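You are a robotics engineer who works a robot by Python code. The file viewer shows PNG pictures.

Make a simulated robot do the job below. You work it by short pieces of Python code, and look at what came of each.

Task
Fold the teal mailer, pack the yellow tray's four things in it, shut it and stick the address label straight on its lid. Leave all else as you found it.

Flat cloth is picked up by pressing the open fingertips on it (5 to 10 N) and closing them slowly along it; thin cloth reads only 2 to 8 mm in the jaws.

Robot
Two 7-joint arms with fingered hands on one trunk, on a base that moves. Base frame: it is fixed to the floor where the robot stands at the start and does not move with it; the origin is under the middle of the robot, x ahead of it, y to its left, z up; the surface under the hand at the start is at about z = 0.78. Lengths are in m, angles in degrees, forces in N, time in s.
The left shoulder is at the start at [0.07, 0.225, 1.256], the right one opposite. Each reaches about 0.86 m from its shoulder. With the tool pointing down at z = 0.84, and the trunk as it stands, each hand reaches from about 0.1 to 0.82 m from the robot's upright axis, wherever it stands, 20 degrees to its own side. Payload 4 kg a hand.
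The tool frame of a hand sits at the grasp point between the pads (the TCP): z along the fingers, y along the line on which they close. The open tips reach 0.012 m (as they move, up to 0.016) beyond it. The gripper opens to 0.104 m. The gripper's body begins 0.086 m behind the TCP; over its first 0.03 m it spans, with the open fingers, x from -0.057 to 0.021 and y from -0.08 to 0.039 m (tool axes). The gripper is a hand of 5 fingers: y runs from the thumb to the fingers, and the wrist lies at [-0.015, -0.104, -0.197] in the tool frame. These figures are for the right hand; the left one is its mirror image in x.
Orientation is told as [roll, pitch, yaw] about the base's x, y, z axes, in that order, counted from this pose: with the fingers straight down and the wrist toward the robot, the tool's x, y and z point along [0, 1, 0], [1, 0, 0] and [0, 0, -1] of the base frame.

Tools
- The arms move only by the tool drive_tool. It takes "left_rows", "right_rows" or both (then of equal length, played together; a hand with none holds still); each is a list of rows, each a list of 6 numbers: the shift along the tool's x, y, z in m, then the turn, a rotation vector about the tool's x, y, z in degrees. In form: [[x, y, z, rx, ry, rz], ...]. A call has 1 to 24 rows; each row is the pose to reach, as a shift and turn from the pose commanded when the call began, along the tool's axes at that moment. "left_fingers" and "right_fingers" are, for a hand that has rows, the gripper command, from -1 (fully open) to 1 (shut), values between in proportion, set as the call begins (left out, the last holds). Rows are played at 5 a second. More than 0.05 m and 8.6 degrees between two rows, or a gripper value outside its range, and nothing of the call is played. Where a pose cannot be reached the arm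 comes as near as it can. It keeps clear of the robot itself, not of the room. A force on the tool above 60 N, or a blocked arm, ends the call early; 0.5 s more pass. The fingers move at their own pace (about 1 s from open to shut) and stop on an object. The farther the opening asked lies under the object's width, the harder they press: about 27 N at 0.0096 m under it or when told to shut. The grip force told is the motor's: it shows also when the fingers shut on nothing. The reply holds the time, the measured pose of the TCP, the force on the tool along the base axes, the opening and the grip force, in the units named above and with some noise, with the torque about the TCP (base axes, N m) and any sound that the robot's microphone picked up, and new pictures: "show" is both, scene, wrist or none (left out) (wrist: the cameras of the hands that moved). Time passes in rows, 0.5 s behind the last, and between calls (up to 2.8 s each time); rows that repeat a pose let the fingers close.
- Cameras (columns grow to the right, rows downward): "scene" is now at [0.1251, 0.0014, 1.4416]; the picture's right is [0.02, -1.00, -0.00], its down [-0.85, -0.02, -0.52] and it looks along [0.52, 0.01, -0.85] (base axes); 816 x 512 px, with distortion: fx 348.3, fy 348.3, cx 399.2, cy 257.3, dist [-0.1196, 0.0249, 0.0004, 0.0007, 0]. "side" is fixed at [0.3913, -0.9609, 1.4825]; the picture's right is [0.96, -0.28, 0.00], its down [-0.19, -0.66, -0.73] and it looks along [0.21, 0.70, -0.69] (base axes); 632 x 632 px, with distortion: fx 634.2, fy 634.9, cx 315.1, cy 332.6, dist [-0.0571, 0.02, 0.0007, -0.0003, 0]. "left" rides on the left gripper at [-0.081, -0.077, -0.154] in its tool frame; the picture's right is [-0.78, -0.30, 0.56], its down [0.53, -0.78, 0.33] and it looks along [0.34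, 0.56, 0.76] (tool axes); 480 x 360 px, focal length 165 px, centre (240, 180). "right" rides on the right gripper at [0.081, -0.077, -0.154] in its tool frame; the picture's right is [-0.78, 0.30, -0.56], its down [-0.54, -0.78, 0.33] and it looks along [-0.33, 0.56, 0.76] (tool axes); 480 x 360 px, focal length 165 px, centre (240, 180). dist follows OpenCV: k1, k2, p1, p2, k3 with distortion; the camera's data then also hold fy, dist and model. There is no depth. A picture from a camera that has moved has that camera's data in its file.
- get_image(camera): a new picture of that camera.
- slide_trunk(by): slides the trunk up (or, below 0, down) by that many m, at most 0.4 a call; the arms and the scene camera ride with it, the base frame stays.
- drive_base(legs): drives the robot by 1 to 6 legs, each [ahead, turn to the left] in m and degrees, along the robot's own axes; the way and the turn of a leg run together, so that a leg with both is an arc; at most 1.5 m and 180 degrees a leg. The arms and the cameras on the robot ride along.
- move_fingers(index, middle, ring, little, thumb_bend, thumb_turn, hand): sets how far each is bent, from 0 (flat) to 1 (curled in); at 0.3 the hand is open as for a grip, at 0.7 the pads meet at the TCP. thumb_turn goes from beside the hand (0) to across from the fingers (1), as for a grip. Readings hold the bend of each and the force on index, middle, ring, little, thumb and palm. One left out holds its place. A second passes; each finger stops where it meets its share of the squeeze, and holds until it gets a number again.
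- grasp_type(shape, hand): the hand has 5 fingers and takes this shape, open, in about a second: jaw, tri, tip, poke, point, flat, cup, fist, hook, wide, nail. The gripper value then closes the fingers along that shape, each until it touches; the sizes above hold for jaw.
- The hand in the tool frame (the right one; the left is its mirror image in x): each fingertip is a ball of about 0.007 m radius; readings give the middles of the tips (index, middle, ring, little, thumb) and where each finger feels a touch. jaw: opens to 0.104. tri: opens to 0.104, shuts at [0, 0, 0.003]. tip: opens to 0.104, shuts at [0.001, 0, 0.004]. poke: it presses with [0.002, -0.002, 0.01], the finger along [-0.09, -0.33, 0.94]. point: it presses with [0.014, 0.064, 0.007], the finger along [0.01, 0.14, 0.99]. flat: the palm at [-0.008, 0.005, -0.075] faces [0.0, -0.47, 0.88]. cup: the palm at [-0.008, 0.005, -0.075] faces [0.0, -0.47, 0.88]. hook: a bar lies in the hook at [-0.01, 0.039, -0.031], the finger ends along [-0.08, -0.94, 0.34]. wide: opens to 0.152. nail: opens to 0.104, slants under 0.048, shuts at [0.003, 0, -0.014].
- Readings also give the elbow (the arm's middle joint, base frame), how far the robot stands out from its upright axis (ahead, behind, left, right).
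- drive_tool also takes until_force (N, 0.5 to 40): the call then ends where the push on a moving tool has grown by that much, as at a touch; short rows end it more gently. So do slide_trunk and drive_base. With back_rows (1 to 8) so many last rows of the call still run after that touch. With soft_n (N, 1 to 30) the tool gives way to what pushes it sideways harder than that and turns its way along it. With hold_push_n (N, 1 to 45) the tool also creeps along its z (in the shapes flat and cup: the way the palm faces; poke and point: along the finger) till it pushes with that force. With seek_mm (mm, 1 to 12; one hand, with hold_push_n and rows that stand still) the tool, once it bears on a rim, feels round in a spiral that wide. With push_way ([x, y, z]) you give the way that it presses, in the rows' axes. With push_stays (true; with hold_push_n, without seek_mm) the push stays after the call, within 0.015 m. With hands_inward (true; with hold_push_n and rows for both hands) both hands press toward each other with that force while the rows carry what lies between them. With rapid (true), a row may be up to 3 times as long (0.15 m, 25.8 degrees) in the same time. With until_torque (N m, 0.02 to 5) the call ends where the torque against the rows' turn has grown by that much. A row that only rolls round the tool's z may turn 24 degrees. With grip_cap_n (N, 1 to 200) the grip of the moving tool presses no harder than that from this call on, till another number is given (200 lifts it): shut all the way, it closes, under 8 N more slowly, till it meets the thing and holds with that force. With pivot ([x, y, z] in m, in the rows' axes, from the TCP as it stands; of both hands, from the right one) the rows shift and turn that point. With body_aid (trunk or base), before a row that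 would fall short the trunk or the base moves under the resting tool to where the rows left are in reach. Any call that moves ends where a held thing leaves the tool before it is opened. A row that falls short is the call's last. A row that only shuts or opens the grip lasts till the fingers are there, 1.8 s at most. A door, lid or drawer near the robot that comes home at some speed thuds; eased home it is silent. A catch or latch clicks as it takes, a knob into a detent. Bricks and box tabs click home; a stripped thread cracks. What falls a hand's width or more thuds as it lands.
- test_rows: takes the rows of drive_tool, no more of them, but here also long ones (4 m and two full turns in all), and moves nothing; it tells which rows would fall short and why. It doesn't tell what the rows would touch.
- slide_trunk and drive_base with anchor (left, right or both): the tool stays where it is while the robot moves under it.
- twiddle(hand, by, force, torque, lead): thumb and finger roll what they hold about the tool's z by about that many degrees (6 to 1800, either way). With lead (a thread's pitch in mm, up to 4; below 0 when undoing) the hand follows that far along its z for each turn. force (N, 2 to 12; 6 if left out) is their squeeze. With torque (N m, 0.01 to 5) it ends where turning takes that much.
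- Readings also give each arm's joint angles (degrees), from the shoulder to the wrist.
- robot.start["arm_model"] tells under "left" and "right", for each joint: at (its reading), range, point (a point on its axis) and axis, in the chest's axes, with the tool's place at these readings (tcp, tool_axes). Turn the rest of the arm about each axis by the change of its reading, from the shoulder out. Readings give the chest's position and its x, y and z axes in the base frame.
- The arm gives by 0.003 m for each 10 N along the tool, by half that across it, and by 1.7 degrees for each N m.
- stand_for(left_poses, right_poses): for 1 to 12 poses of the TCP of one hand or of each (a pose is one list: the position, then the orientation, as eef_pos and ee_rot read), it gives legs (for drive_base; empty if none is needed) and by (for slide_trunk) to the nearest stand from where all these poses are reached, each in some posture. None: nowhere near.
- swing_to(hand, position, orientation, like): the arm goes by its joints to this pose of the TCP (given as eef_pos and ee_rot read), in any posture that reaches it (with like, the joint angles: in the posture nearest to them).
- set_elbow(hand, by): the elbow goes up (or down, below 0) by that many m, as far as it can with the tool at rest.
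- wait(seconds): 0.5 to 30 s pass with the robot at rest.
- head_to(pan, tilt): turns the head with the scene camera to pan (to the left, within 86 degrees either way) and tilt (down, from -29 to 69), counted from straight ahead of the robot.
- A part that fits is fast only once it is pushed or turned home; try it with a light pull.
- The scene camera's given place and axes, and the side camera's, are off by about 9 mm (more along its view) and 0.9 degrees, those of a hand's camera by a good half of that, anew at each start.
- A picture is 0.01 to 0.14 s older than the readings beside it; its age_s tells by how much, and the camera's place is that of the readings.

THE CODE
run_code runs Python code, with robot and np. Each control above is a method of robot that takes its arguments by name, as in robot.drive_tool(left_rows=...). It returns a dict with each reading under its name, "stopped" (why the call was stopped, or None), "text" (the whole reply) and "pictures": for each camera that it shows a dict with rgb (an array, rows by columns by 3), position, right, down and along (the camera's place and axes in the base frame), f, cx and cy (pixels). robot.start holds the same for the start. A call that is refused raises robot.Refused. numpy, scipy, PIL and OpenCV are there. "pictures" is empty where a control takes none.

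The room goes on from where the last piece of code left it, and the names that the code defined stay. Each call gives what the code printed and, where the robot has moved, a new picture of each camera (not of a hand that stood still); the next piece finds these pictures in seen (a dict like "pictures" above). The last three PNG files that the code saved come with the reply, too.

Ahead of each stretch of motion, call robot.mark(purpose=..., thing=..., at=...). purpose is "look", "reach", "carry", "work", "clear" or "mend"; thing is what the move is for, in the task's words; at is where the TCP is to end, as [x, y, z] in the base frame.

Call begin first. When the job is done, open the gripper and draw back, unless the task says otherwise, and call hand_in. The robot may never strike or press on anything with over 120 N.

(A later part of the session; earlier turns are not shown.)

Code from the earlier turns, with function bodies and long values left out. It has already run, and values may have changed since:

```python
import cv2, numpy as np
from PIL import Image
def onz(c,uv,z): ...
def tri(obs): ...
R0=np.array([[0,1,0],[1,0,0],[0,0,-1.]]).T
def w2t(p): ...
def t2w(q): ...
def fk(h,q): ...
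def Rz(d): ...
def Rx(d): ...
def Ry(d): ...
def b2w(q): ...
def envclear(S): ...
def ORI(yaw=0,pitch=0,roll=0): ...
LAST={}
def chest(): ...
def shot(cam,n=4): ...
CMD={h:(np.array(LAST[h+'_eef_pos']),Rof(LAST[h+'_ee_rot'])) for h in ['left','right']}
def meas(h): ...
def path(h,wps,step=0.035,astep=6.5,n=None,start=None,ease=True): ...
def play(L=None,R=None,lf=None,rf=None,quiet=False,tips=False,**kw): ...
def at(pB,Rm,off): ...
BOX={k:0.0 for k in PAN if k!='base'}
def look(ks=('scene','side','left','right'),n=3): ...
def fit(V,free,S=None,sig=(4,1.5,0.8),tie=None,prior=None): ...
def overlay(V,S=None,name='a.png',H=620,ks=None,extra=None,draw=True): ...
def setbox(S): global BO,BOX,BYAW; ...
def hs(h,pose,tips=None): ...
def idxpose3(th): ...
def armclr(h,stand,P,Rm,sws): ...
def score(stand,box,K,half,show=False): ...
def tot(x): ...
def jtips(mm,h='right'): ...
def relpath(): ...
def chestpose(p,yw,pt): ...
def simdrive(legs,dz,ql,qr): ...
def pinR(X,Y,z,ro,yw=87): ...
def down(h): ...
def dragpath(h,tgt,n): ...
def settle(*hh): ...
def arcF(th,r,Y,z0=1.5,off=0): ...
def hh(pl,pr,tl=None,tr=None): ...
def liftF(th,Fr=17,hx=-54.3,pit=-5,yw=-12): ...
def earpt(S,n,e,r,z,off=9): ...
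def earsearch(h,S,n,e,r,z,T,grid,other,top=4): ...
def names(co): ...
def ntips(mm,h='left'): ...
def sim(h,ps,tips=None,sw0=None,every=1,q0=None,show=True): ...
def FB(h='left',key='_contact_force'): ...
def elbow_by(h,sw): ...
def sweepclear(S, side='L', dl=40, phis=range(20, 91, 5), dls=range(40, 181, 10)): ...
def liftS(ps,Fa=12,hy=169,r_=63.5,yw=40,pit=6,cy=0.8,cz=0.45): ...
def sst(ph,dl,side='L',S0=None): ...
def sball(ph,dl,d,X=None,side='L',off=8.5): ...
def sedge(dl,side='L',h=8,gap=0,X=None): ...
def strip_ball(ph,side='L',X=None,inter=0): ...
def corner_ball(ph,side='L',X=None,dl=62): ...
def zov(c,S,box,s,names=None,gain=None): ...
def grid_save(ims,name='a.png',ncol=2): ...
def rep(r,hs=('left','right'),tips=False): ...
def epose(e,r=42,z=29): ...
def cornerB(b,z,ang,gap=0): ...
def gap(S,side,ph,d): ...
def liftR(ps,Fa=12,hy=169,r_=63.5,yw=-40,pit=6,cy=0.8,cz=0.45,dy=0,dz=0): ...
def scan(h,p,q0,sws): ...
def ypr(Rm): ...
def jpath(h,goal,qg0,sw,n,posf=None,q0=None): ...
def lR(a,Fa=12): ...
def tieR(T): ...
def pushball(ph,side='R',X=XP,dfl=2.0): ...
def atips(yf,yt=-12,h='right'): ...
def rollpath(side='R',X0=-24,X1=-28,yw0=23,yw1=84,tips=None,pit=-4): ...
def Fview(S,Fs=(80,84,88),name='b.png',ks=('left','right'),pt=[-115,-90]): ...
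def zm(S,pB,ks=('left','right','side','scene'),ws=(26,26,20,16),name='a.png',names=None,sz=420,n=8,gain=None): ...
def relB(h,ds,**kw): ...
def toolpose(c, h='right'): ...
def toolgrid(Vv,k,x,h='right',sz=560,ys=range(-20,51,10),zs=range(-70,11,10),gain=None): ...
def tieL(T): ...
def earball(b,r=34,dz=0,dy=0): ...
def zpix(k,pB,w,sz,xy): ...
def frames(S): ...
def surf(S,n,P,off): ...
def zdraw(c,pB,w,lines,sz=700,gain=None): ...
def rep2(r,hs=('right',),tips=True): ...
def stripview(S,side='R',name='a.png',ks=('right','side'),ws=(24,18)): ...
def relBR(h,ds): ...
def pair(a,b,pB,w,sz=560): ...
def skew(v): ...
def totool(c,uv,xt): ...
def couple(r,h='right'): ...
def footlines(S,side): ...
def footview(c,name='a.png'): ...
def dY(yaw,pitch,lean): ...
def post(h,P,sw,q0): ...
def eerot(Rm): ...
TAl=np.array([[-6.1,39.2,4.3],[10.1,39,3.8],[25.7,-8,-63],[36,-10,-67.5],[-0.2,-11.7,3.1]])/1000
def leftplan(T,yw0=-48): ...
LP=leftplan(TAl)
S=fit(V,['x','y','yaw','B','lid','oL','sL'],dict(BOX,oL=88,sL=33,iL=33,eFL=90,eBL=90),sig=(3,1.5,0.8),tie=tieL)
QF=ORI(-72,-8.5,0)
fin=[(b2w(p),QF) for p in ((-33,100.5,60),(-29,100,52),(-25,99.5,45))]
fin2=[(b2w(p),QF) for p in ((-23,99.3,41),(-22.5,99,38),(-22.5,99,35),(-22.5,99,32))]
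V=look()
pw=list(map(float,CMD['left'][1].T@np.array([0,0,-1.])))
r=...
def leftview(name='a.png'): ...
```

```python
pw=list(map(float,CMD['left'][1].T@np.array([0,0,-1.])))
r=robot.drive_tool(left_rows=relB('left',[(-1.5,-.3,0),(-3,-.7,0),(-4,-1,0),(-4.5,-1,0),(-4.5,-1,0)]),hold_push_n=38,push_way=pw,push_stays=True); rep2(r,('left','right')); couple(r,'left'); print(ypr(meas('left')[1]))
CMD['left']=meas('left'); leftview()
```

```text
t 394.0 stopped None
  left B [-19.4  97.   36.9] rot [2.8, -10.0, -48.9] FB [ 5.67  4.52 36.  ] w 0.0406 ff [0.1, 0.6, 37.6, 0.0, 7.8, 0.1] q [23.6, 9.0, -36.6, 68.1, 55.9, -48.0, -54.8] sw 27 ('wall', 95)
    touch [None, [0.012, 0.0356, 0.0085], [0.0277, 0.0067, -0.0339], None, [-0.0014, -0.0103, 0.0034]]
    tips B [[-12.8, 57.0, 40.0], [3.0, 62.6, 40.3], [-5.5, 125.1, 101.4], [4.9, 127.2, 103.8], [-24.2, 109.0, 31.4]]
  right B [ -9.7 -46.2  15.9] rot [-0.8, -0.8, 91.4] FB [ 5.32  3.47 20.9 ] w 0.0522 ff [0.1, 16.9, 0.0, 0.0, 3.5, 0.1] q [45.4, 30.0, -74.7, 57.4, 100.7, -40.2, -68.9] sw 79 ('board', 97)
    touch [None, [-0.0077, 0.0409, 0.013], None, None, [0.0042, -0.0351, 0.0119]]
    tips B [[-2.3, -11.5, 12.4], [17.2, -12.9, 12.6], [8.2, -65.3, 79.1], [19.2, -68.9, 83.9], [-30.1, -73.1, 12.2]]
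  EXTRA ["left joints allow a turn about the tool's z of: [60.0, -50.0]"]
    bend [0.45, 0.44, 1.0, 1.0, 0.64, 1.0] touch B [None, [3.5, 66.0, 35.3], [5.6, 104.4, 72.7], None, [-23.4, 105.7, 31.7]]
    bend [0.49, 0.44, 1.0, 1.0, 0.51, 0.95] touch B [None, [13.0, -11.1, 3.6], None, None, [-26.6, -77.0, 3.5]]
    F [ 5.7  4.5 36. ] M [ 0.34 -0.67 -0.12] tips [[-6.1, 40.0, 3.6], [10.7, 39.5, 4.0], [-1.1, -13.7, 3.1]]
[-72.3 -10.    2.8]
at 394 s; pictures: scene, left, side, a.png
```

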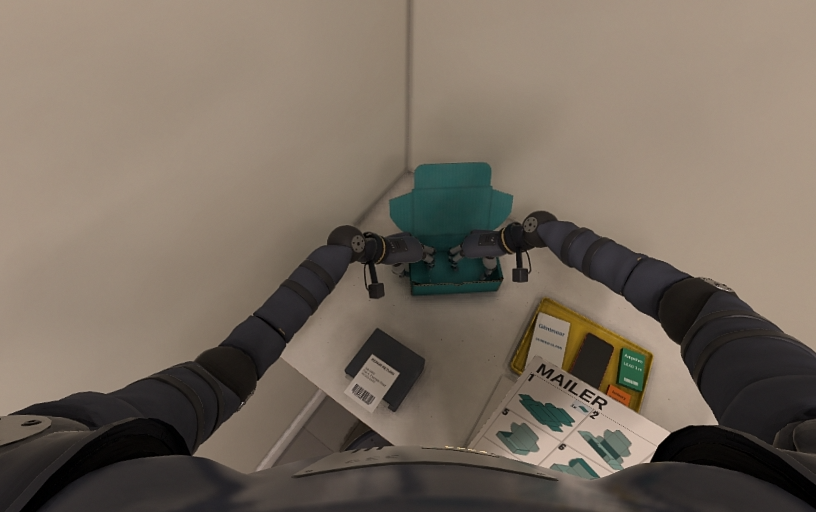

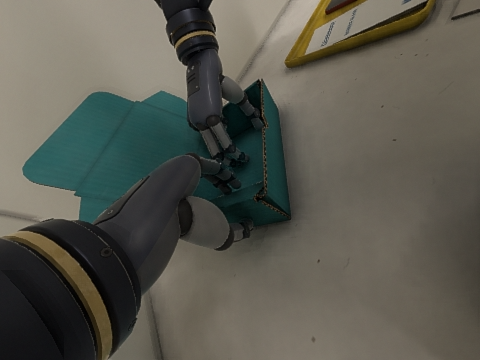

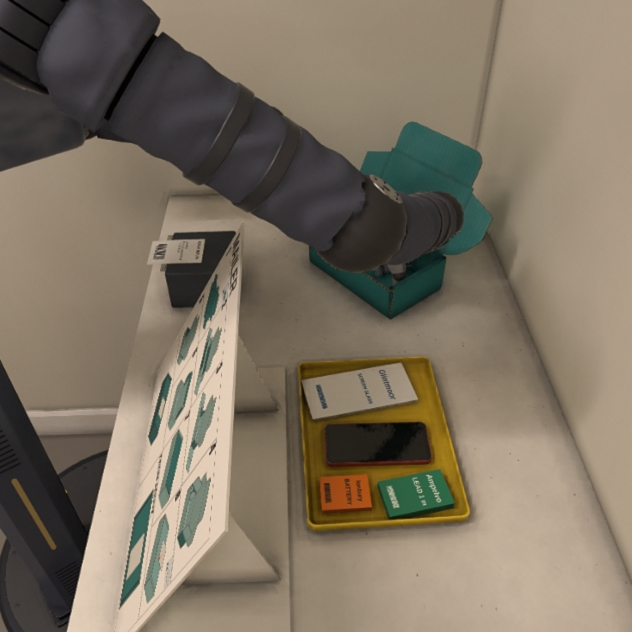

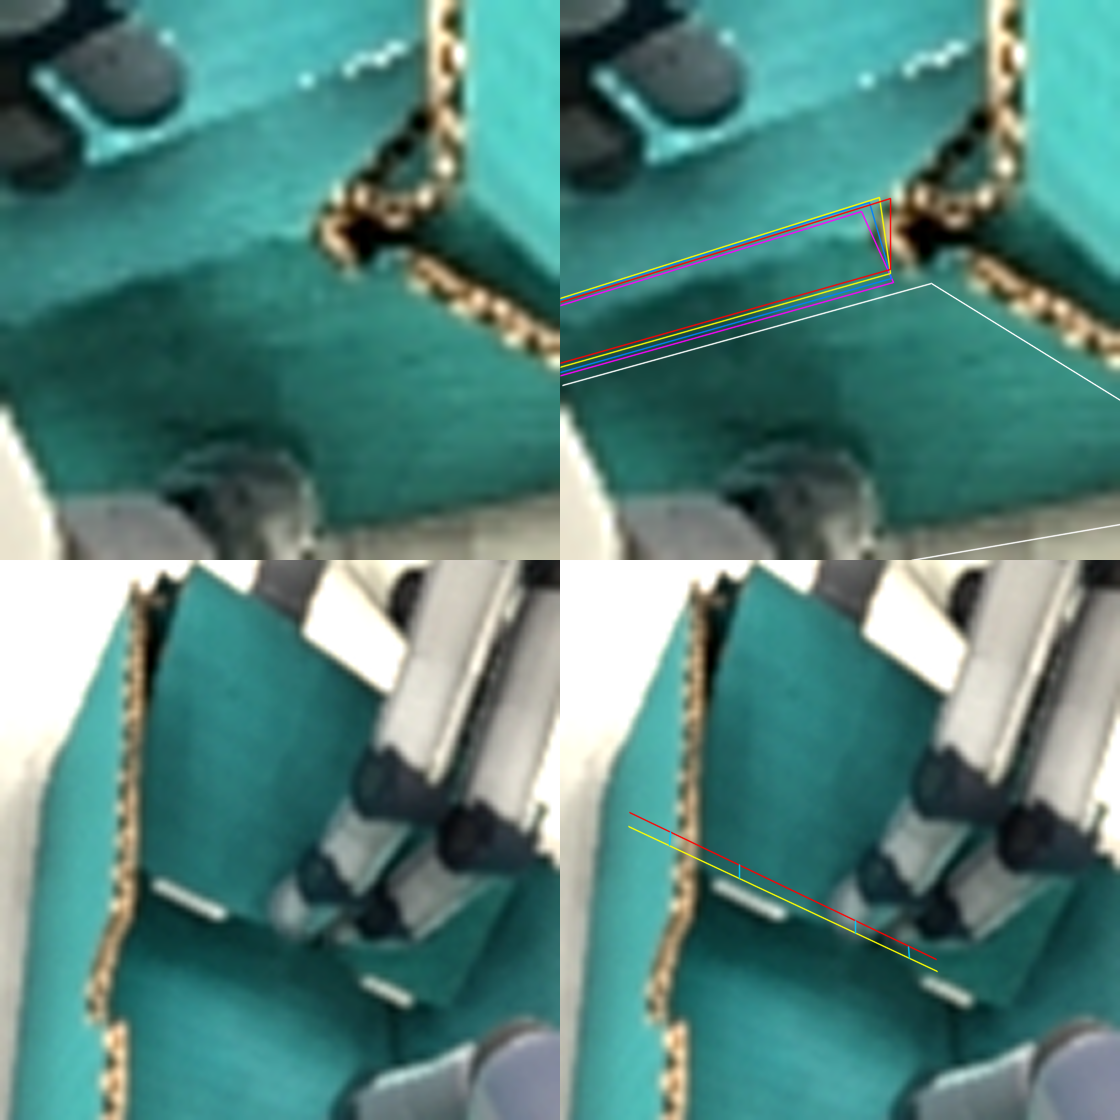

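```python
r=robot.drive_tool(left_rows=relB('left',[(2.5,1,4),(5,2.5,8),(7,3.5,10.5)])); rep2(r,('left',)); couple(r,'left')
r=robot.move_fingers(index=0.74,middle=0.72,thumb_bend=0.70,hand='left'); rep2(r,('left',)); couple(r,'left')
CMD['left']=meas('left'); leftview()
```

```text
t 395.1 stopped None
  left B [-19.9  98.4  37.8] rot [2.1, -9.5, -49.1] FB [-6.03  2.18 25.  ] w 0.0389 ff [0.0, 0.9, 25.8, 0.0, 3.8, 0.0] q [23.8, 9.3, -36.6, 68.1, 56.4, -49.0, -54.7] sw 28 ('wall', 93)
    touch [None, [0.0124, 0.0362, 0.0066], [0.0296, 0.0102, -0.032], None, [-0.0009, -0.0083, 0.0043]]
    tips B [[-13.6, 58.4, 40.6], [3.0, 63.1, 40.6], [-4.1, 123.3, 99.8], [5.4, 128.2, 104.4], [-22.0, 109.8, 32.5]]
  EXTRA ["left joints allow a turn about the tool's z of: [60.0, -50.0]"]
    bend [0.45, 0.44, 1.0, 1.0, 0.67, 1.0] touch B [None, [3.1, 67.2, 37.7], [8.6, 102.5, 72.1], None, [-22.9, 105.3, 32.2]]
    F [-6.   2.2 25. ] M [ 0.09 -0.88  0.02] tips [[-6.1, 40.0, 3.6], [11.1, 40.5, 4.3], [1.3, -12.2, 3.4]]
t 396.4 stopped None
  left B [-19.3  98.6  38.7] rot [1.4, -9.2, -49.5] FB [-3.09 -0.08 24.1 ] w 0.0164 ff [5.2, 3.9, 15.6, 0.0, 16.6, 0.0] q [24.4, 9.2, -36.6, 67.4, 56.9, -49.9, -54.9] sw 28 ('wall', 92)
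    touch [[-0.007, 0.0132, 0.0042], [0.014, 0.0206, 0.0094], [0.0292, 0.0107, -0.0324], None, [-0.0017, -0.0069, 0.0045]]
    tips B [[-21.3, 78.5, 36.8], [1.0, 76.5, 36.9], [-3.5, 122.7, 101.5], [7.2, 128.0, 105.0], [-22.0, 109.0, 32.6]]
    bend [0.61, 0.54, 1.0, 1.0, 0.71, 1.0] touch B [[-21.9, 83.4, 36.5], [0.7, 81.9, 33.1], [9.4, 101.9, 73.1], None, [-22.6, 103.9, 33.1]]
    F [-3.1 -0.1 24.1] M [ 0.37 -0.35 -0.32] tips [[-7.9, 18.1, 4.7], [12.8, 26.4, 6.4], [0.4, -11.6, 4.3]]
at 396 s; pictures: scene, left, side, a.png
```

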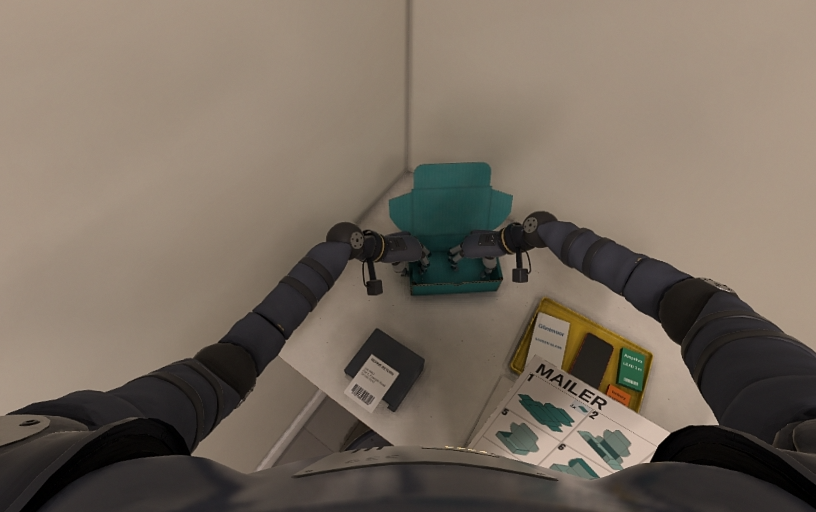

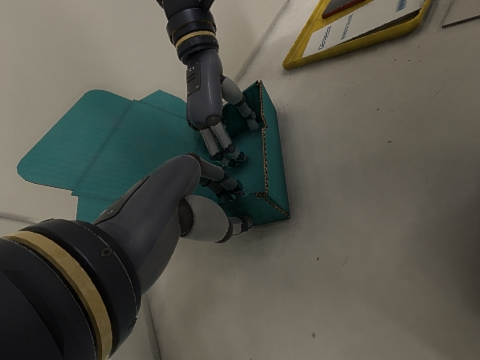

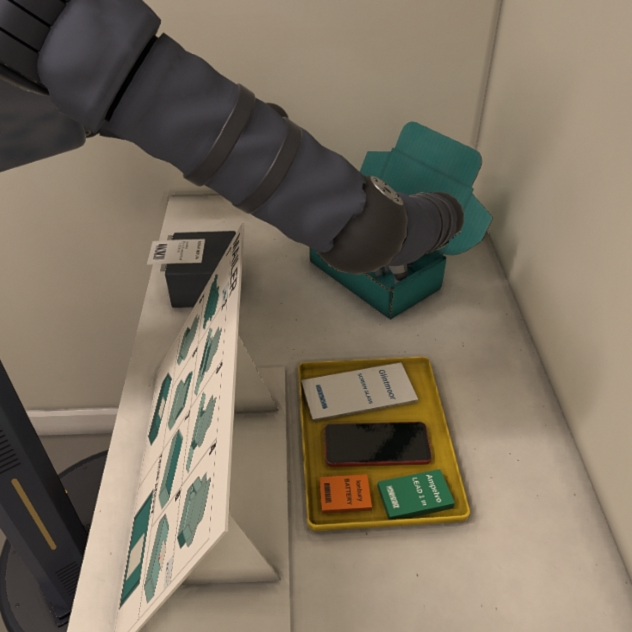

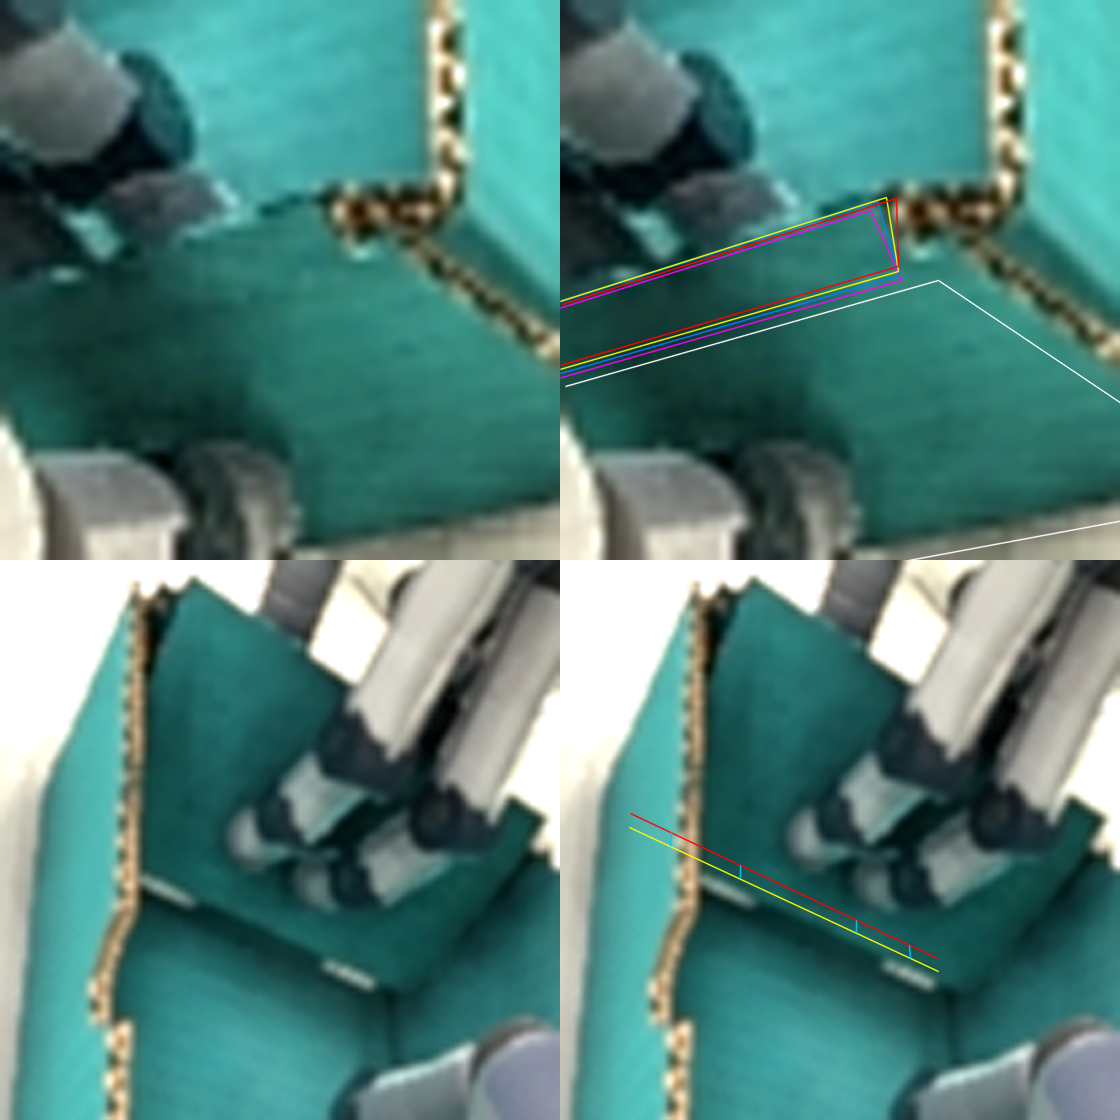

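```python
r=robot.move_fingers(index=0.82,middle=0.82,thumb_bend=0.76,hand='left'); rep2(r,('left',)); couple(r,'left')
CMD['left']=meas('left'); leftview()
```

```text
t 397.3 stopped None
  left B [-20.1 102.   36.2] rot [1.9, -9.5, -49.2] FB [-6.96  6.07 21.6 ] w 0.0048 ff [2.2, 1.9, 19.4, 0.1, 13.9, 0.0] q [23.7, 9.5, -36.5, 68.0, 56.8, -49.0, -55.3] sw 28 ('wall', 91)
    touch [[-0.004, 0.006, 0.0022], [0.0128, 0.0104, 0.0045], [0.0293, 0.0181, -0.029], None, [-0.0005, -0.0025, 0.0032]]
    tips B [[-22.4, 89.2, 35.2], [-4.6, 89.9, 34.1], [-2.5, 125.3, 95.5], [6.8, 132.9, 101.6], [-21.6, 109.5, 33.1]]
    bend [0.69, 0.62, 0.98, 1.0, 0.67, 1.0] touch B [[-22.0, 94.8, 34.9], [-4.5, 95.4, 33.9], [10.8, 98.1, 68.7], None, [-21.1, 103.7, 32.6]]
    F [-7.   6.1 21.6] M [ 0.09 -0.84 -0.21] tips [[-6.1, 11.2, 2.7], [11.0, 15.6, 5.1], [0.8, -8.0, 1.8]]
at 398 s; pictures: scene, left, side, a.png
```

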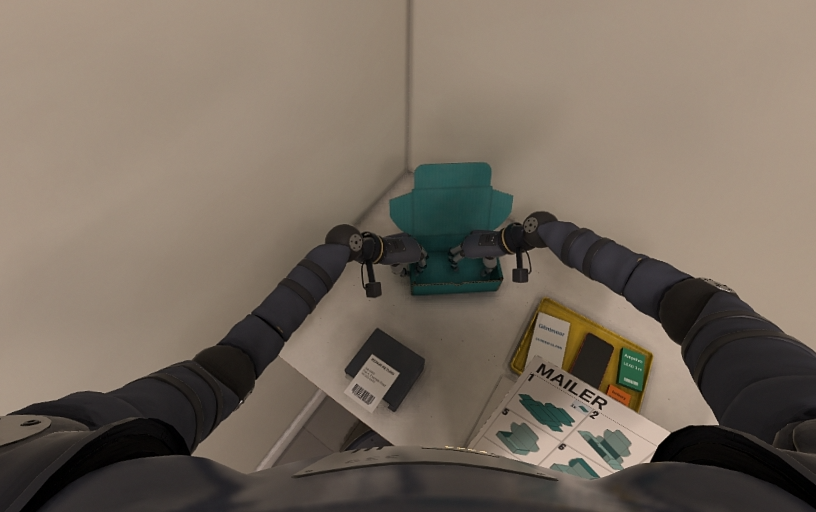

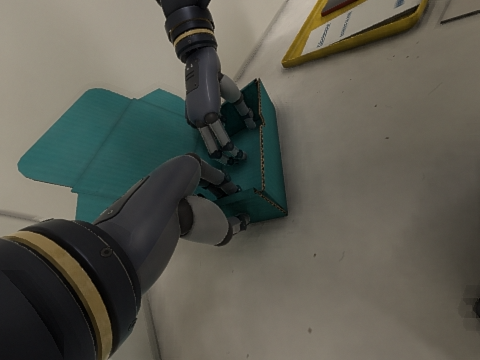

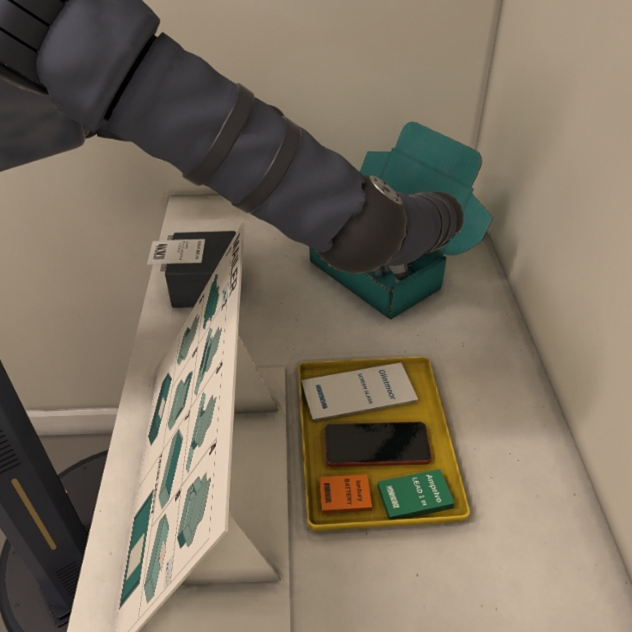

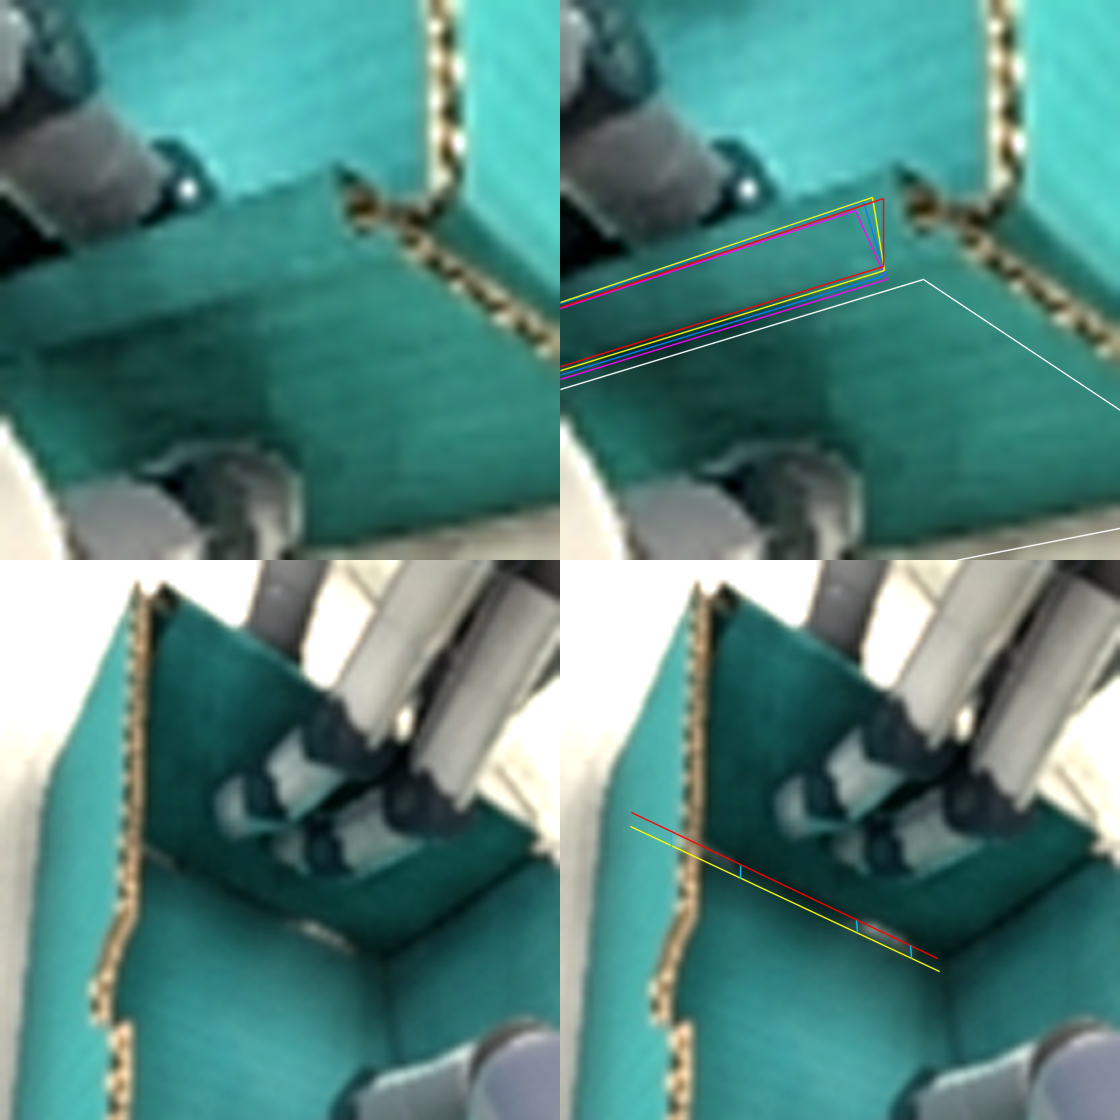

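```python
pw=list(map(float,CMD['left'][1].T@np.array([0,0,-1.])))
r=robot.drive_tool(left_rows=relB('left',[(-2,0,0),(-4,0,0),(-5.5,0,0),(-6,0,0),(-6,0,0),(-6,0,0),(-6,0,0)]),hold_push_n=42,push_way=pw,push_stays=True); rep2(r,('left',)); couple(r,'left')
CMD['left']=meas('left'); leftview()
```

```text
t 399.9 stopped None heard: click, click
  left B [-19.6  98.3  34.2] rot [2.6, -9.9, -49.5] FB [ 2.15  3.21 43.  ] w 0.0041 ff [3.5, 4.3, 29.0, 0.1, 22.3, 0.0] q [23.9, 9.0, -36.6, 66.9, 57.1, -48.2, -56.4] sw 27 ('wall', 93)
    touch [[-0.0042, 0.0025, 0.0031], [0.0126, 0.0083, 0.0025], [0.029, 0.0158, -0.0292], None, [-0.002, -0.0054, 0.0023]]
    tips B [[-22.9, 88.2, 30.7], [-5.5, 89.0, 33.5], [-3.9, 123.7, 93.8], [5.3, 128.9, 99.9], [-22.4, 108.3, 30.7]]
  EXTRA ["left joints allow a turn about the tool's z of: [50.0, -50.0]", 'heard: click, click']
    bend [0.7, 0.66, 0.99, 1.0, 0.67, 1.0] touch B [[-22.5, 94.2, 31.4], [-4.9, 93.9, 33.7], [9.9, 96.5, 66.9], None, [-22.8, 102.4, 30.9]]
    F [ 2.2  3.2 43. ] M [ 0.45 -0.63 -0.43] tips [[-6.4, 7.9, 4.6], [10.6, 12.7, 3.4], [0.2, -10.9, 1.7]]
at 400 s; pictures: scene, side, a.png
```

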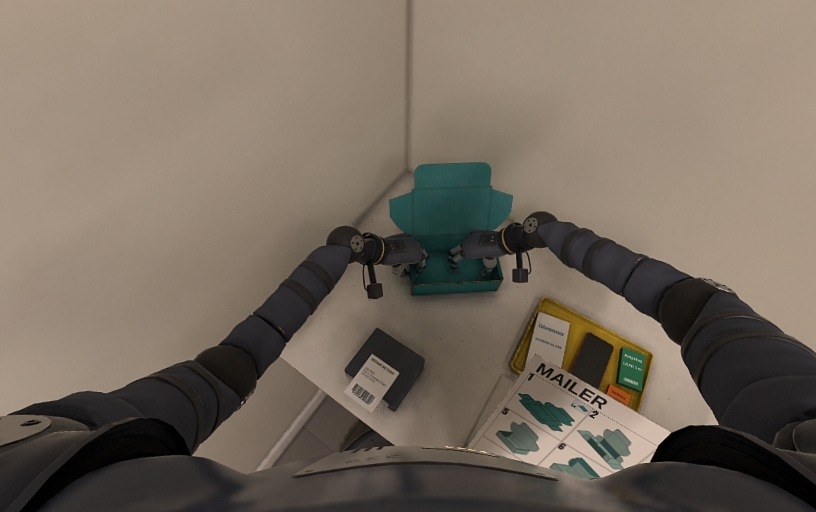

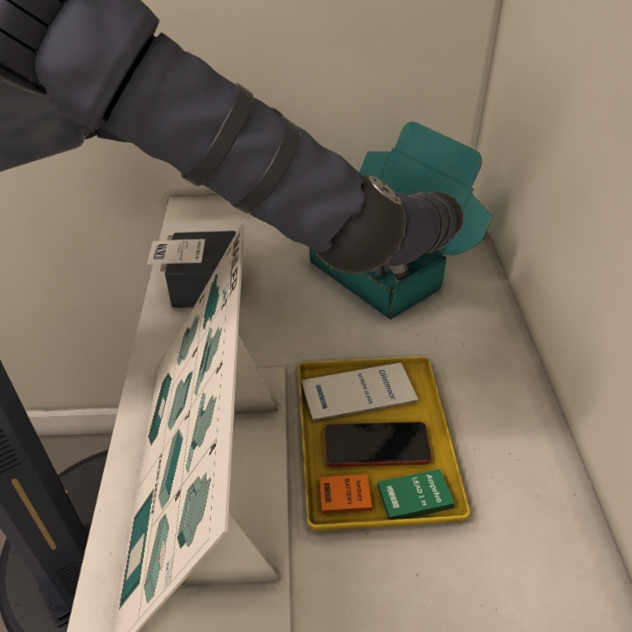

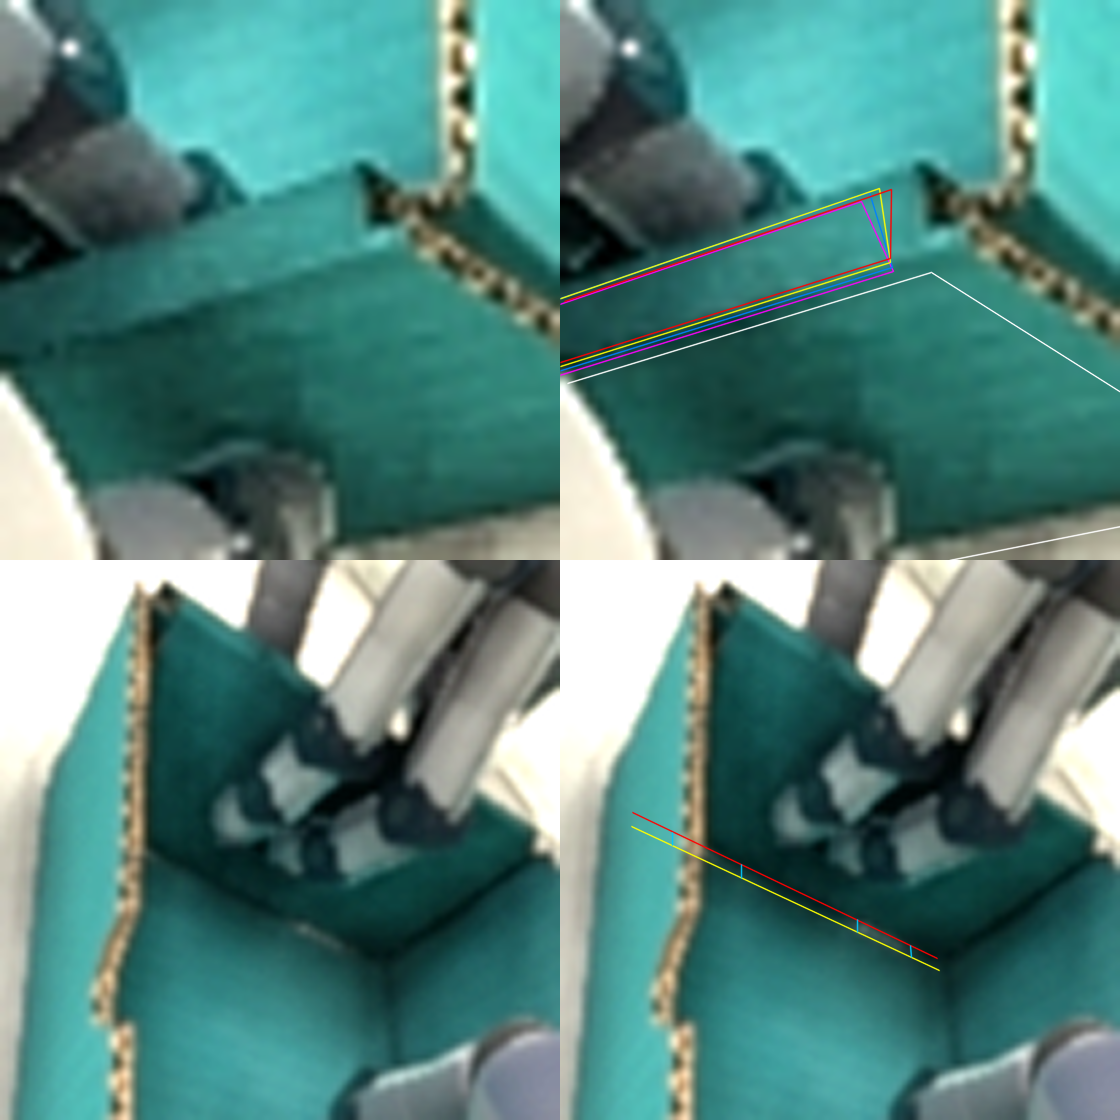

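```python
cS=shot('side',16); cH=shot('scene',16); cL=shot('left',12)
Image.fromarray(zov(cS,None,(285,345,485,545),6,gain=1.5)).save('a.png')
Image.fromarray(np.hstack([zov(cH,None,(500,285,665,420),4.5,gain=1.8),zov(cL,None,(270,0,440,135),4.5,gain=2.2)])).save('b.png')
```

```text
at 400 s; pictures: a.png, b.png
```

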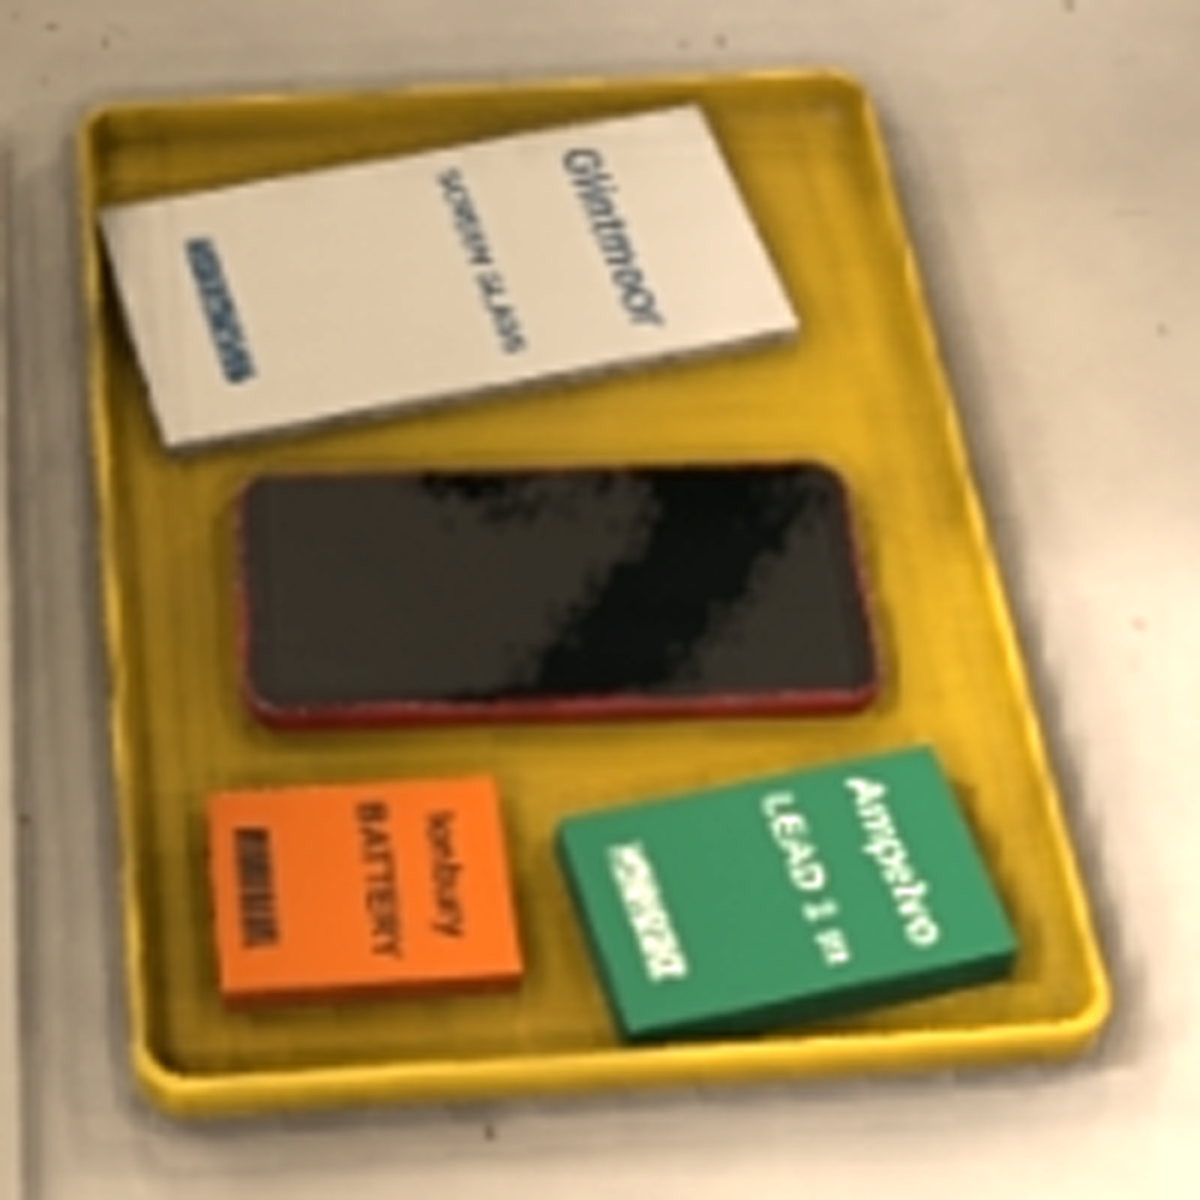

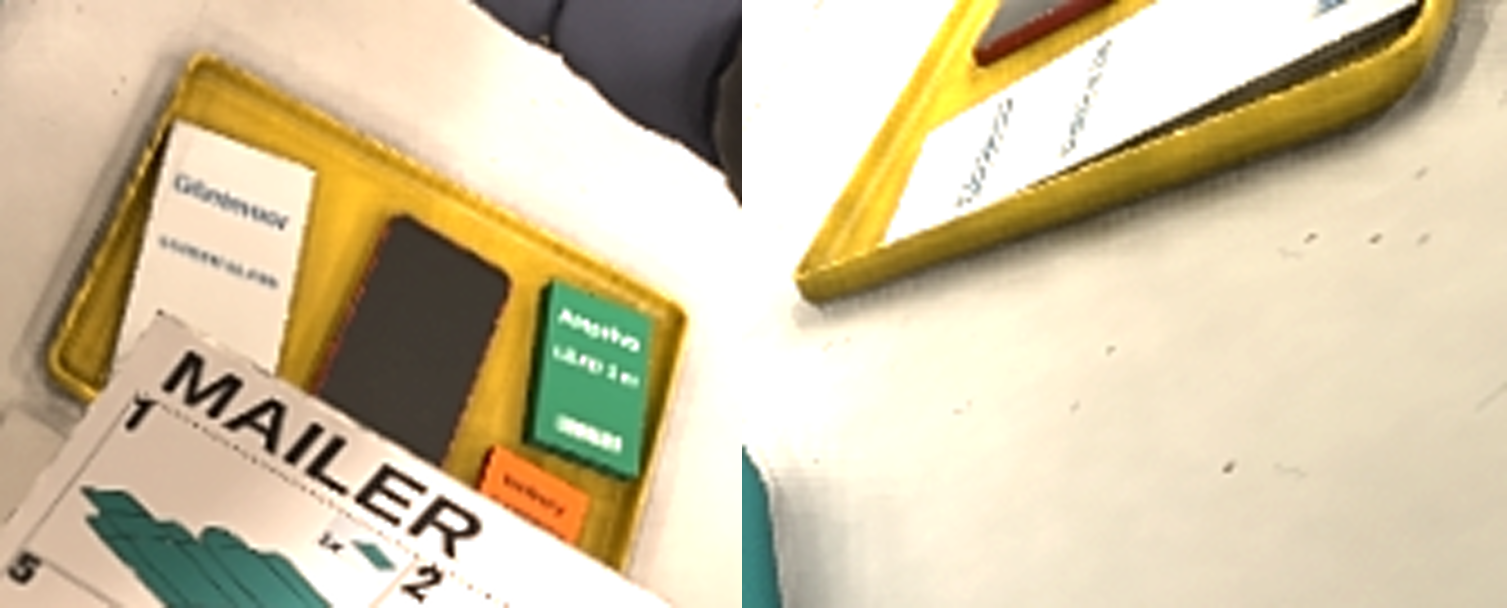

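```python
def sp(x,y): return (285+(x+.5)/6-.5,345+(y+.5)/6-.5)
def hp(x,y): return (500+(x+.5)/4.5-.5,285+(y+.5)/4.5-.5)
def lp(x,y): return (270+(x-742+.5)/4.5-.5,(y+.5)/4.5-.5)
OB={'packFL':[(cS,sp(698,104)),(cH,hp(175,122))],'packFR':[(cS,sp(799,324)),(cH,hp(317,168)),(cL,lp(930,129))],
 'leadFL':[(cS,sp(932,744)),(cH,hp(552,280))],'leadFR':[(cS,sp(1018,944)),(cH,hp(654,318))],'leadNR':[(cS,sp(626,1034)),(cH,hp(638,475))],'leadNL':[(cS,sp(559,820)),(cH,hp(536,441))],
 'batFL':[(cS,sp(494,774)),(cH,hp(494,447))],'batFR':[(cS,sp(522,972)),(cH,hp(587,490))],
 'rimFL':[(cS,sp(852,74)),(cH,hp(202,56)),(cL,lp(803,274))],'rimFR':[(cS,sp(1100,1016)),(cH,hp(686,308))],'rimNL':[(cS,sp(92,114)),(cH,hp(54,372))]}
for k,o in OB.items():
    p,res=tri(o); print(k,np.round(w2t(p)*1000,1),res)
def sT(x,y,z): return np.round(w2t(onz(cS,sp(x,y),z)[0])*1000,1)
for nm,pts,z in (('pack',[(101,211),(698,104),(799,324),(167,443)],0.789),('phone',[(400,467),(700,461),(238,560),(244,640),(860,540),(874,640),(400,703),(750,692)],0.792),('bat',[(207,794),(494,774),(522,972),(222,996)],0.791),('lead',[(559,820),(932,744),(1018,944),(626,1034)],0.799),('rim',[(300,93),(700,74),(100,400),(125,800),(920,290),(1050,790),(400,1066),(900,1037)],0.794)):
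    print(nm,[sT(x,y,z).tolist() for x,y in pts])
print('bottoms: pack',np.round(w2t(onz(cS,sp(799,337),0.783)[0])*1000,1),'phone',sT(400,727,0.783),'bat',sT(520,991,0.783),'lead',sT(1011,976,0.783),'tray',sT(600,1090,0.780))
```

```text
packFL [ 417.7 -514.9  790.1] [array([-0.6,  0.4]), array([ 0.1, -0.5])]
packFR [ 433.2 -587.7  790.2] [array([0.3, 0. ]), array([-0.2,  0.1]), array([ 0. , -0.2])]
leadFL [ 440.9 -711.6  795.6] [array([-0.5,  0.3]), array([ 0.1, -0.3])]
leadFR [ 449.2 -762.5  797.9] [array([-0.5,  0.3]), array([ 0.1, -0.3])]
leadNR [ 367.8 -777.5  796.4] [array([ 0.5, -0.3]), array([-0. ,  0.3])]
leadNL [ 358.  -728.1  797.2] [array([-0.8,  0.5]), array([ 0.1, -0.6])]
batFL [ 346.3 -712.8  792.6] [array([-0.7,  0.4]), array([ 0.1, -0.5])]
batFR [ 349.3 -759.6  792. ] [array([ 0.8, -0.4]), array([-0.1,  0.5])]
rimFL [ 456.5 -511.8  794.8] [array([-0.9,  1. ]), array([-0.1,  0.1]), array([-1.2, -0.1])]
rimFR [ 464.4 -777.4  794.7] [array([ 0.2, -0.1]), array([-0. ,  0.1])]
rimNL [ 264.  -517.1  795.5] [array([-1.2,  0.6]), array([ 0.2, -1. ])]
pack [[267.2, -542.6, 789.0], [419.0, -513.0, 789.0], [433.1, -586.7, 789.0], [280.7, -616.0, 789.0]]
phone [[333.9, -627.8, 792.0], [403.1, -629.3, 792.0], [295.4, -652.6, 792.0], [295.6, -674.6, 792.0], [436.1, -653.5, 792.0], [434.6, -681.0, 792.0], [328.6, -692.8, 792.0], [405.2, -693.4, 792.0]]
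bat [[285.6, -713.5, 791.0], [347.4, -711.2, 791.0], [348.4, -759.5, 791.0], [286.5, -762.3, 791.0]]
lead [[358.9, -728.6, 799.0], [440.7, -713.5, 799.0], [449.6, -762.8, 799.0], [366.8, -779.4, 799.0]]
rim [[318.3, -509.4, 794.0], [419.8, -507.3, 794.0], [265.5, -606.6, 794.0], [268.1, -716.3, 794.0], [462.6, -581.7, 794.0], [465.1, -723.0, 794.0], [321.4, -781.5, 794.0], [422.9, -779.8, 794.0]]
bottoms: pack [ 433.9 -585.6  783. ] phone [ 328.9 -692.8  783. ] bat [ 348.5 -759.1  783. ] lead [ 451.  -760.6  783. ] tray [ 362.8 -780.8  780. ]
at 400 s; pictures: none, as the robot has not moved
```

```python
TYAW=-14.4
def TORI(a,pitch=0,roll=0): return Rz(TYAW+a)@Ry(pitch)@Rx(roll)@R0
def tmm(u,v,z): return t2w(np.array([u,v,z])/1000)
TH_={'phone':dict(c=(365.5,-661),a=-0.8,L=140,W=65.5,top=792),'bat':dict(c=(317,-736.6),a=2.3,L=62,W=48.5,top=792),'lead':dict(c=(404,-746),a=10.8,L=83.5,W=50.5,top=797.5),'pack':dict(c=(350,-564.6),a=11,L=155,W=75,top=790)}
cp_,Rc_=chest(); print(w2t(cp_),w2t(Rc_@fk('right',np.array(LAST['right_joint angles']))[2][1]+cp_))
poses={'phone':(tmm(362,-661,794),TORI(89.2)),'bat':(tmm(313,-733,794),TORI(92.3)),'batU':(tmm(317,-733,794),TORI(2.3)),'lead':(tmm(400,-738,796),TORI(10.8)),'pack':(tmm(326,-573,794),TORI(101)),'placeX':(b2w([-6,0,14]),ORI(0)),'placeY':(b2w([-6,0,30]),ORI(90))}
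for nm,P in poses.items():
    print(nm,{k:int(v*1000) for k,v in envclear(hs('right',P,jtips(75))).items()})
    q=np.array(LAST['right_joint angles'],float)
    o=sim('right',path('right',[P],start=meas('right'),step=0.02,astep=4),jtips(75),show=False); q=o[-1][1]; print('   natural',round(o[-1][2]),np.round(q).astype(int).tolist(),o[-1][3])
    for sw in (60,80,100,115):
        q2,e,s_,a=post('right',P,sw,q); print('   sw',round(s_),'e%.3f'%e,np.round(q2).astype(int).tolist(),a)
```

```text
[-0.11903774 -0.50827177  1.3408    ] [ 0.06330521 -0.65726957  1.34162052]
phone {'wall': 596, 'back': 211, 'board': 80, 'disp': 303}
   natural 124 [3, 74, -57, 90, 135, -21, -98] {'wall': 587, 'back': 217, 'board': 81, 'disp': 433}
   sw 60 e0.000 [-23, 34, 14, 90, 76, -65, -81] {'wall': 587, 'back': 217, 'board': -44, 'disp': 431}
   sw 80 e0.000 [-25, 47, 1, 90, 88, -51, -79] {'wall': 587, 'back': 217, 'board': -6, 'disp': 433}
   sw 100 e0.000 [-22, 61, -16, 90, 103, -37, -81] {'wall': 587, 'back': 217, 'board': 36, 'disp': 433}
   sw 115 e0.000 [-11, 70, -37, 90, 120, -26, -89] {'wall': 587, 'back': 217, 'board': 66, 'disp': 433}
bat {'wall': 667, 'back': 259, 'board': 41, 'disp': 339}
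   natural 141 [-20, 80, -44, 91, 161, -23, -130] {'wall': 587, 'back': 260, 'board': 57, 'disp': 479}
   sw 60 e0.000 [-31, 26, 29, 91, 75, -76, -95] {'wall': 587, 'back': 260, 'board': -37, 'disp': 469}
   sw 80 e0.000 [-38, 39, 18, 91, 88, -61, -93] {'wall': 587, 'back': 260, 'board': -31, 'disp': 479}
   sw 100 e0.000 [-42, 52, 7, 91, 103, -47, -94] {'wall': 587, 'back': 260, 'board': 0, 'disp': 479}
   sw 115 e0.000 [-43, 63, -3, 91, 117, -36, -100] {'wall': 587, 'back': 260, 'board': 21, 'disp': 479}
batU {'wall': 631, 'back': 252, 'board': -10, 'disp': 293}
   natural 104 [-50, 46, -2, 112, -14, -41, 83] {'wall': 587, 'back': 379, 'board': -40, 'disp': 372}
   sw 60 e0.000 [-43, 11, 22, 112, 10, -39, 23] {'wall': 587, 'back': 379, 'board': -45, 'disp': 372}
   sw 80 e0.000 [-48, 27, 12, 112, -2, -38, 51] {'wall': 587, 'back': 379, 'board': -46, 'disp': 372}
   sw 100 e0.000 [-50, 43, 1, 112, -12, -40, 78] {'wall': 587, 'back': 379, 'board': -42, 'disp': 372}
   sw 115 e0.000 [-49, 55, -9, 112, -18, -43, 96] {'wall': 587, 'back': 379, 'board': -37, 'disp': 372}
lead {'wall': 649, 'back': 168, 'board': 63, 'disp': 333}
   natural 104 [-40, 56, -5, 101, 1, -31, 73] {'wall': 587, 'back': 292, 'board': -7, 'disp': 411}
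   sw 60 e0.000 [-34, 24, 21, 101, 25, -40, 13] {'wall': 587, 'back': 292, 'board': -49, 'disp': 411}
   sw 80 e0.000 [-39, 39, 10, 101, 17, -34, 38] {'wall': 587, 'back': 292, 'board': -41, 'disp': 411}
   sw 100 e0.000 [-41, 54, -2, 101, 4, -31, 67] {'wall': 587, 'back': 292, 'board': -12, 'disp': 411}
   sw 115 e0.000 [-38, 65, -14, 101, -7, -31, 90] {'wall': 587, 'back': 292, 'board': 9, 'disp': 411}
pack {'wall': 506, 'back': 232, 'board': 65, 'disp': 208}
   natural 113 [22, 68, -74, 96, 108, -22, -75] {'wall': 587, 'back': 232, 'board': 80, 'disp': 350}
   sw 60 e0.000 [-17, 37, -4, 96, 72, -61, -75] {'wall': 587, 'back': 232, 'board': -37, 'disp': 350}
   sw 80 e0.000 [-13, 51, -20, 96, 83, -47, -71] {'wall': 587, 'back': 232, 'board': 7, 'disp': 350}
   sw 100 e0.000 [2, 63, -47, 96, 95, -31, -71] {'wall': 587, 'back': 232, 'board': 55, 'disp': 350}
   sw 115 e0.000 [25, 68, -78, 96, 111, -20, -77] {'wall': 587, 'back': 232, 'board': 83, 'disp': 350}
placeX {'wall': 241, 'back': 167, 'board': 154, 'disp': 137}
   natural 52 [29, 22, -60, 77, 7, -52, 55] {'wall': 323, 'back': 267, 'board': 10, 'disp': 172}
   sw 60 e0.000 [34, 24, -68, 77, 9, -51, 61] {'wall': 323, 'back': 267, 'board': 35, 'disp': 172}
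   sw 80 e0.000 [47, 26, -90, 77, 14, -49, 78] {'wall': 323, 'back': 264, 'board': 72, 'disp': 172}
   sw 100 e0.000 [60, 24, -112, 77, 18, -45, 95] {'wall': 323, 'back': 235, 'board': 94, 'disp': 172}
   sw 115 e0.000 [69, 20, -127, 77, 20, -42, 108] {'wall': 323, 'back': 226, 'board': 106, 'disp': 172}
placeY {'wall': 220, 'back': 118, 'board': 195, 'disp': 190}
   natural 75 [51, 19, -75, 45, 104, -57, -88] {'wall': 320, 'back': 118, 'board': 100, 'disp': 294}
   sw 60 e0.000 [45, 17, -60, 45, 90, -63, -87] {'wall': 320, 'back': 118, 'board': 78, 'disp': 285}
   sw 80 e0.000 [53, 20, -81, 45, 109, -55, -89] {'wall': 320, 'back': 118, 'board': 108, 'disp': 296}
   sw 100 e0.000 [61, 20, -102, 45, 131, -48, -94] {'wall': 320, 'back': 118, 'board': 137, 'disp': 303}
   sw 115 e0.000 [66, 18, -118, 45, 149, -44, -100] {'wall': 320, 'back': 118, 'board': 155, 'disp': 305}
at 400 s; pictures: none, as the robot has not moved
```

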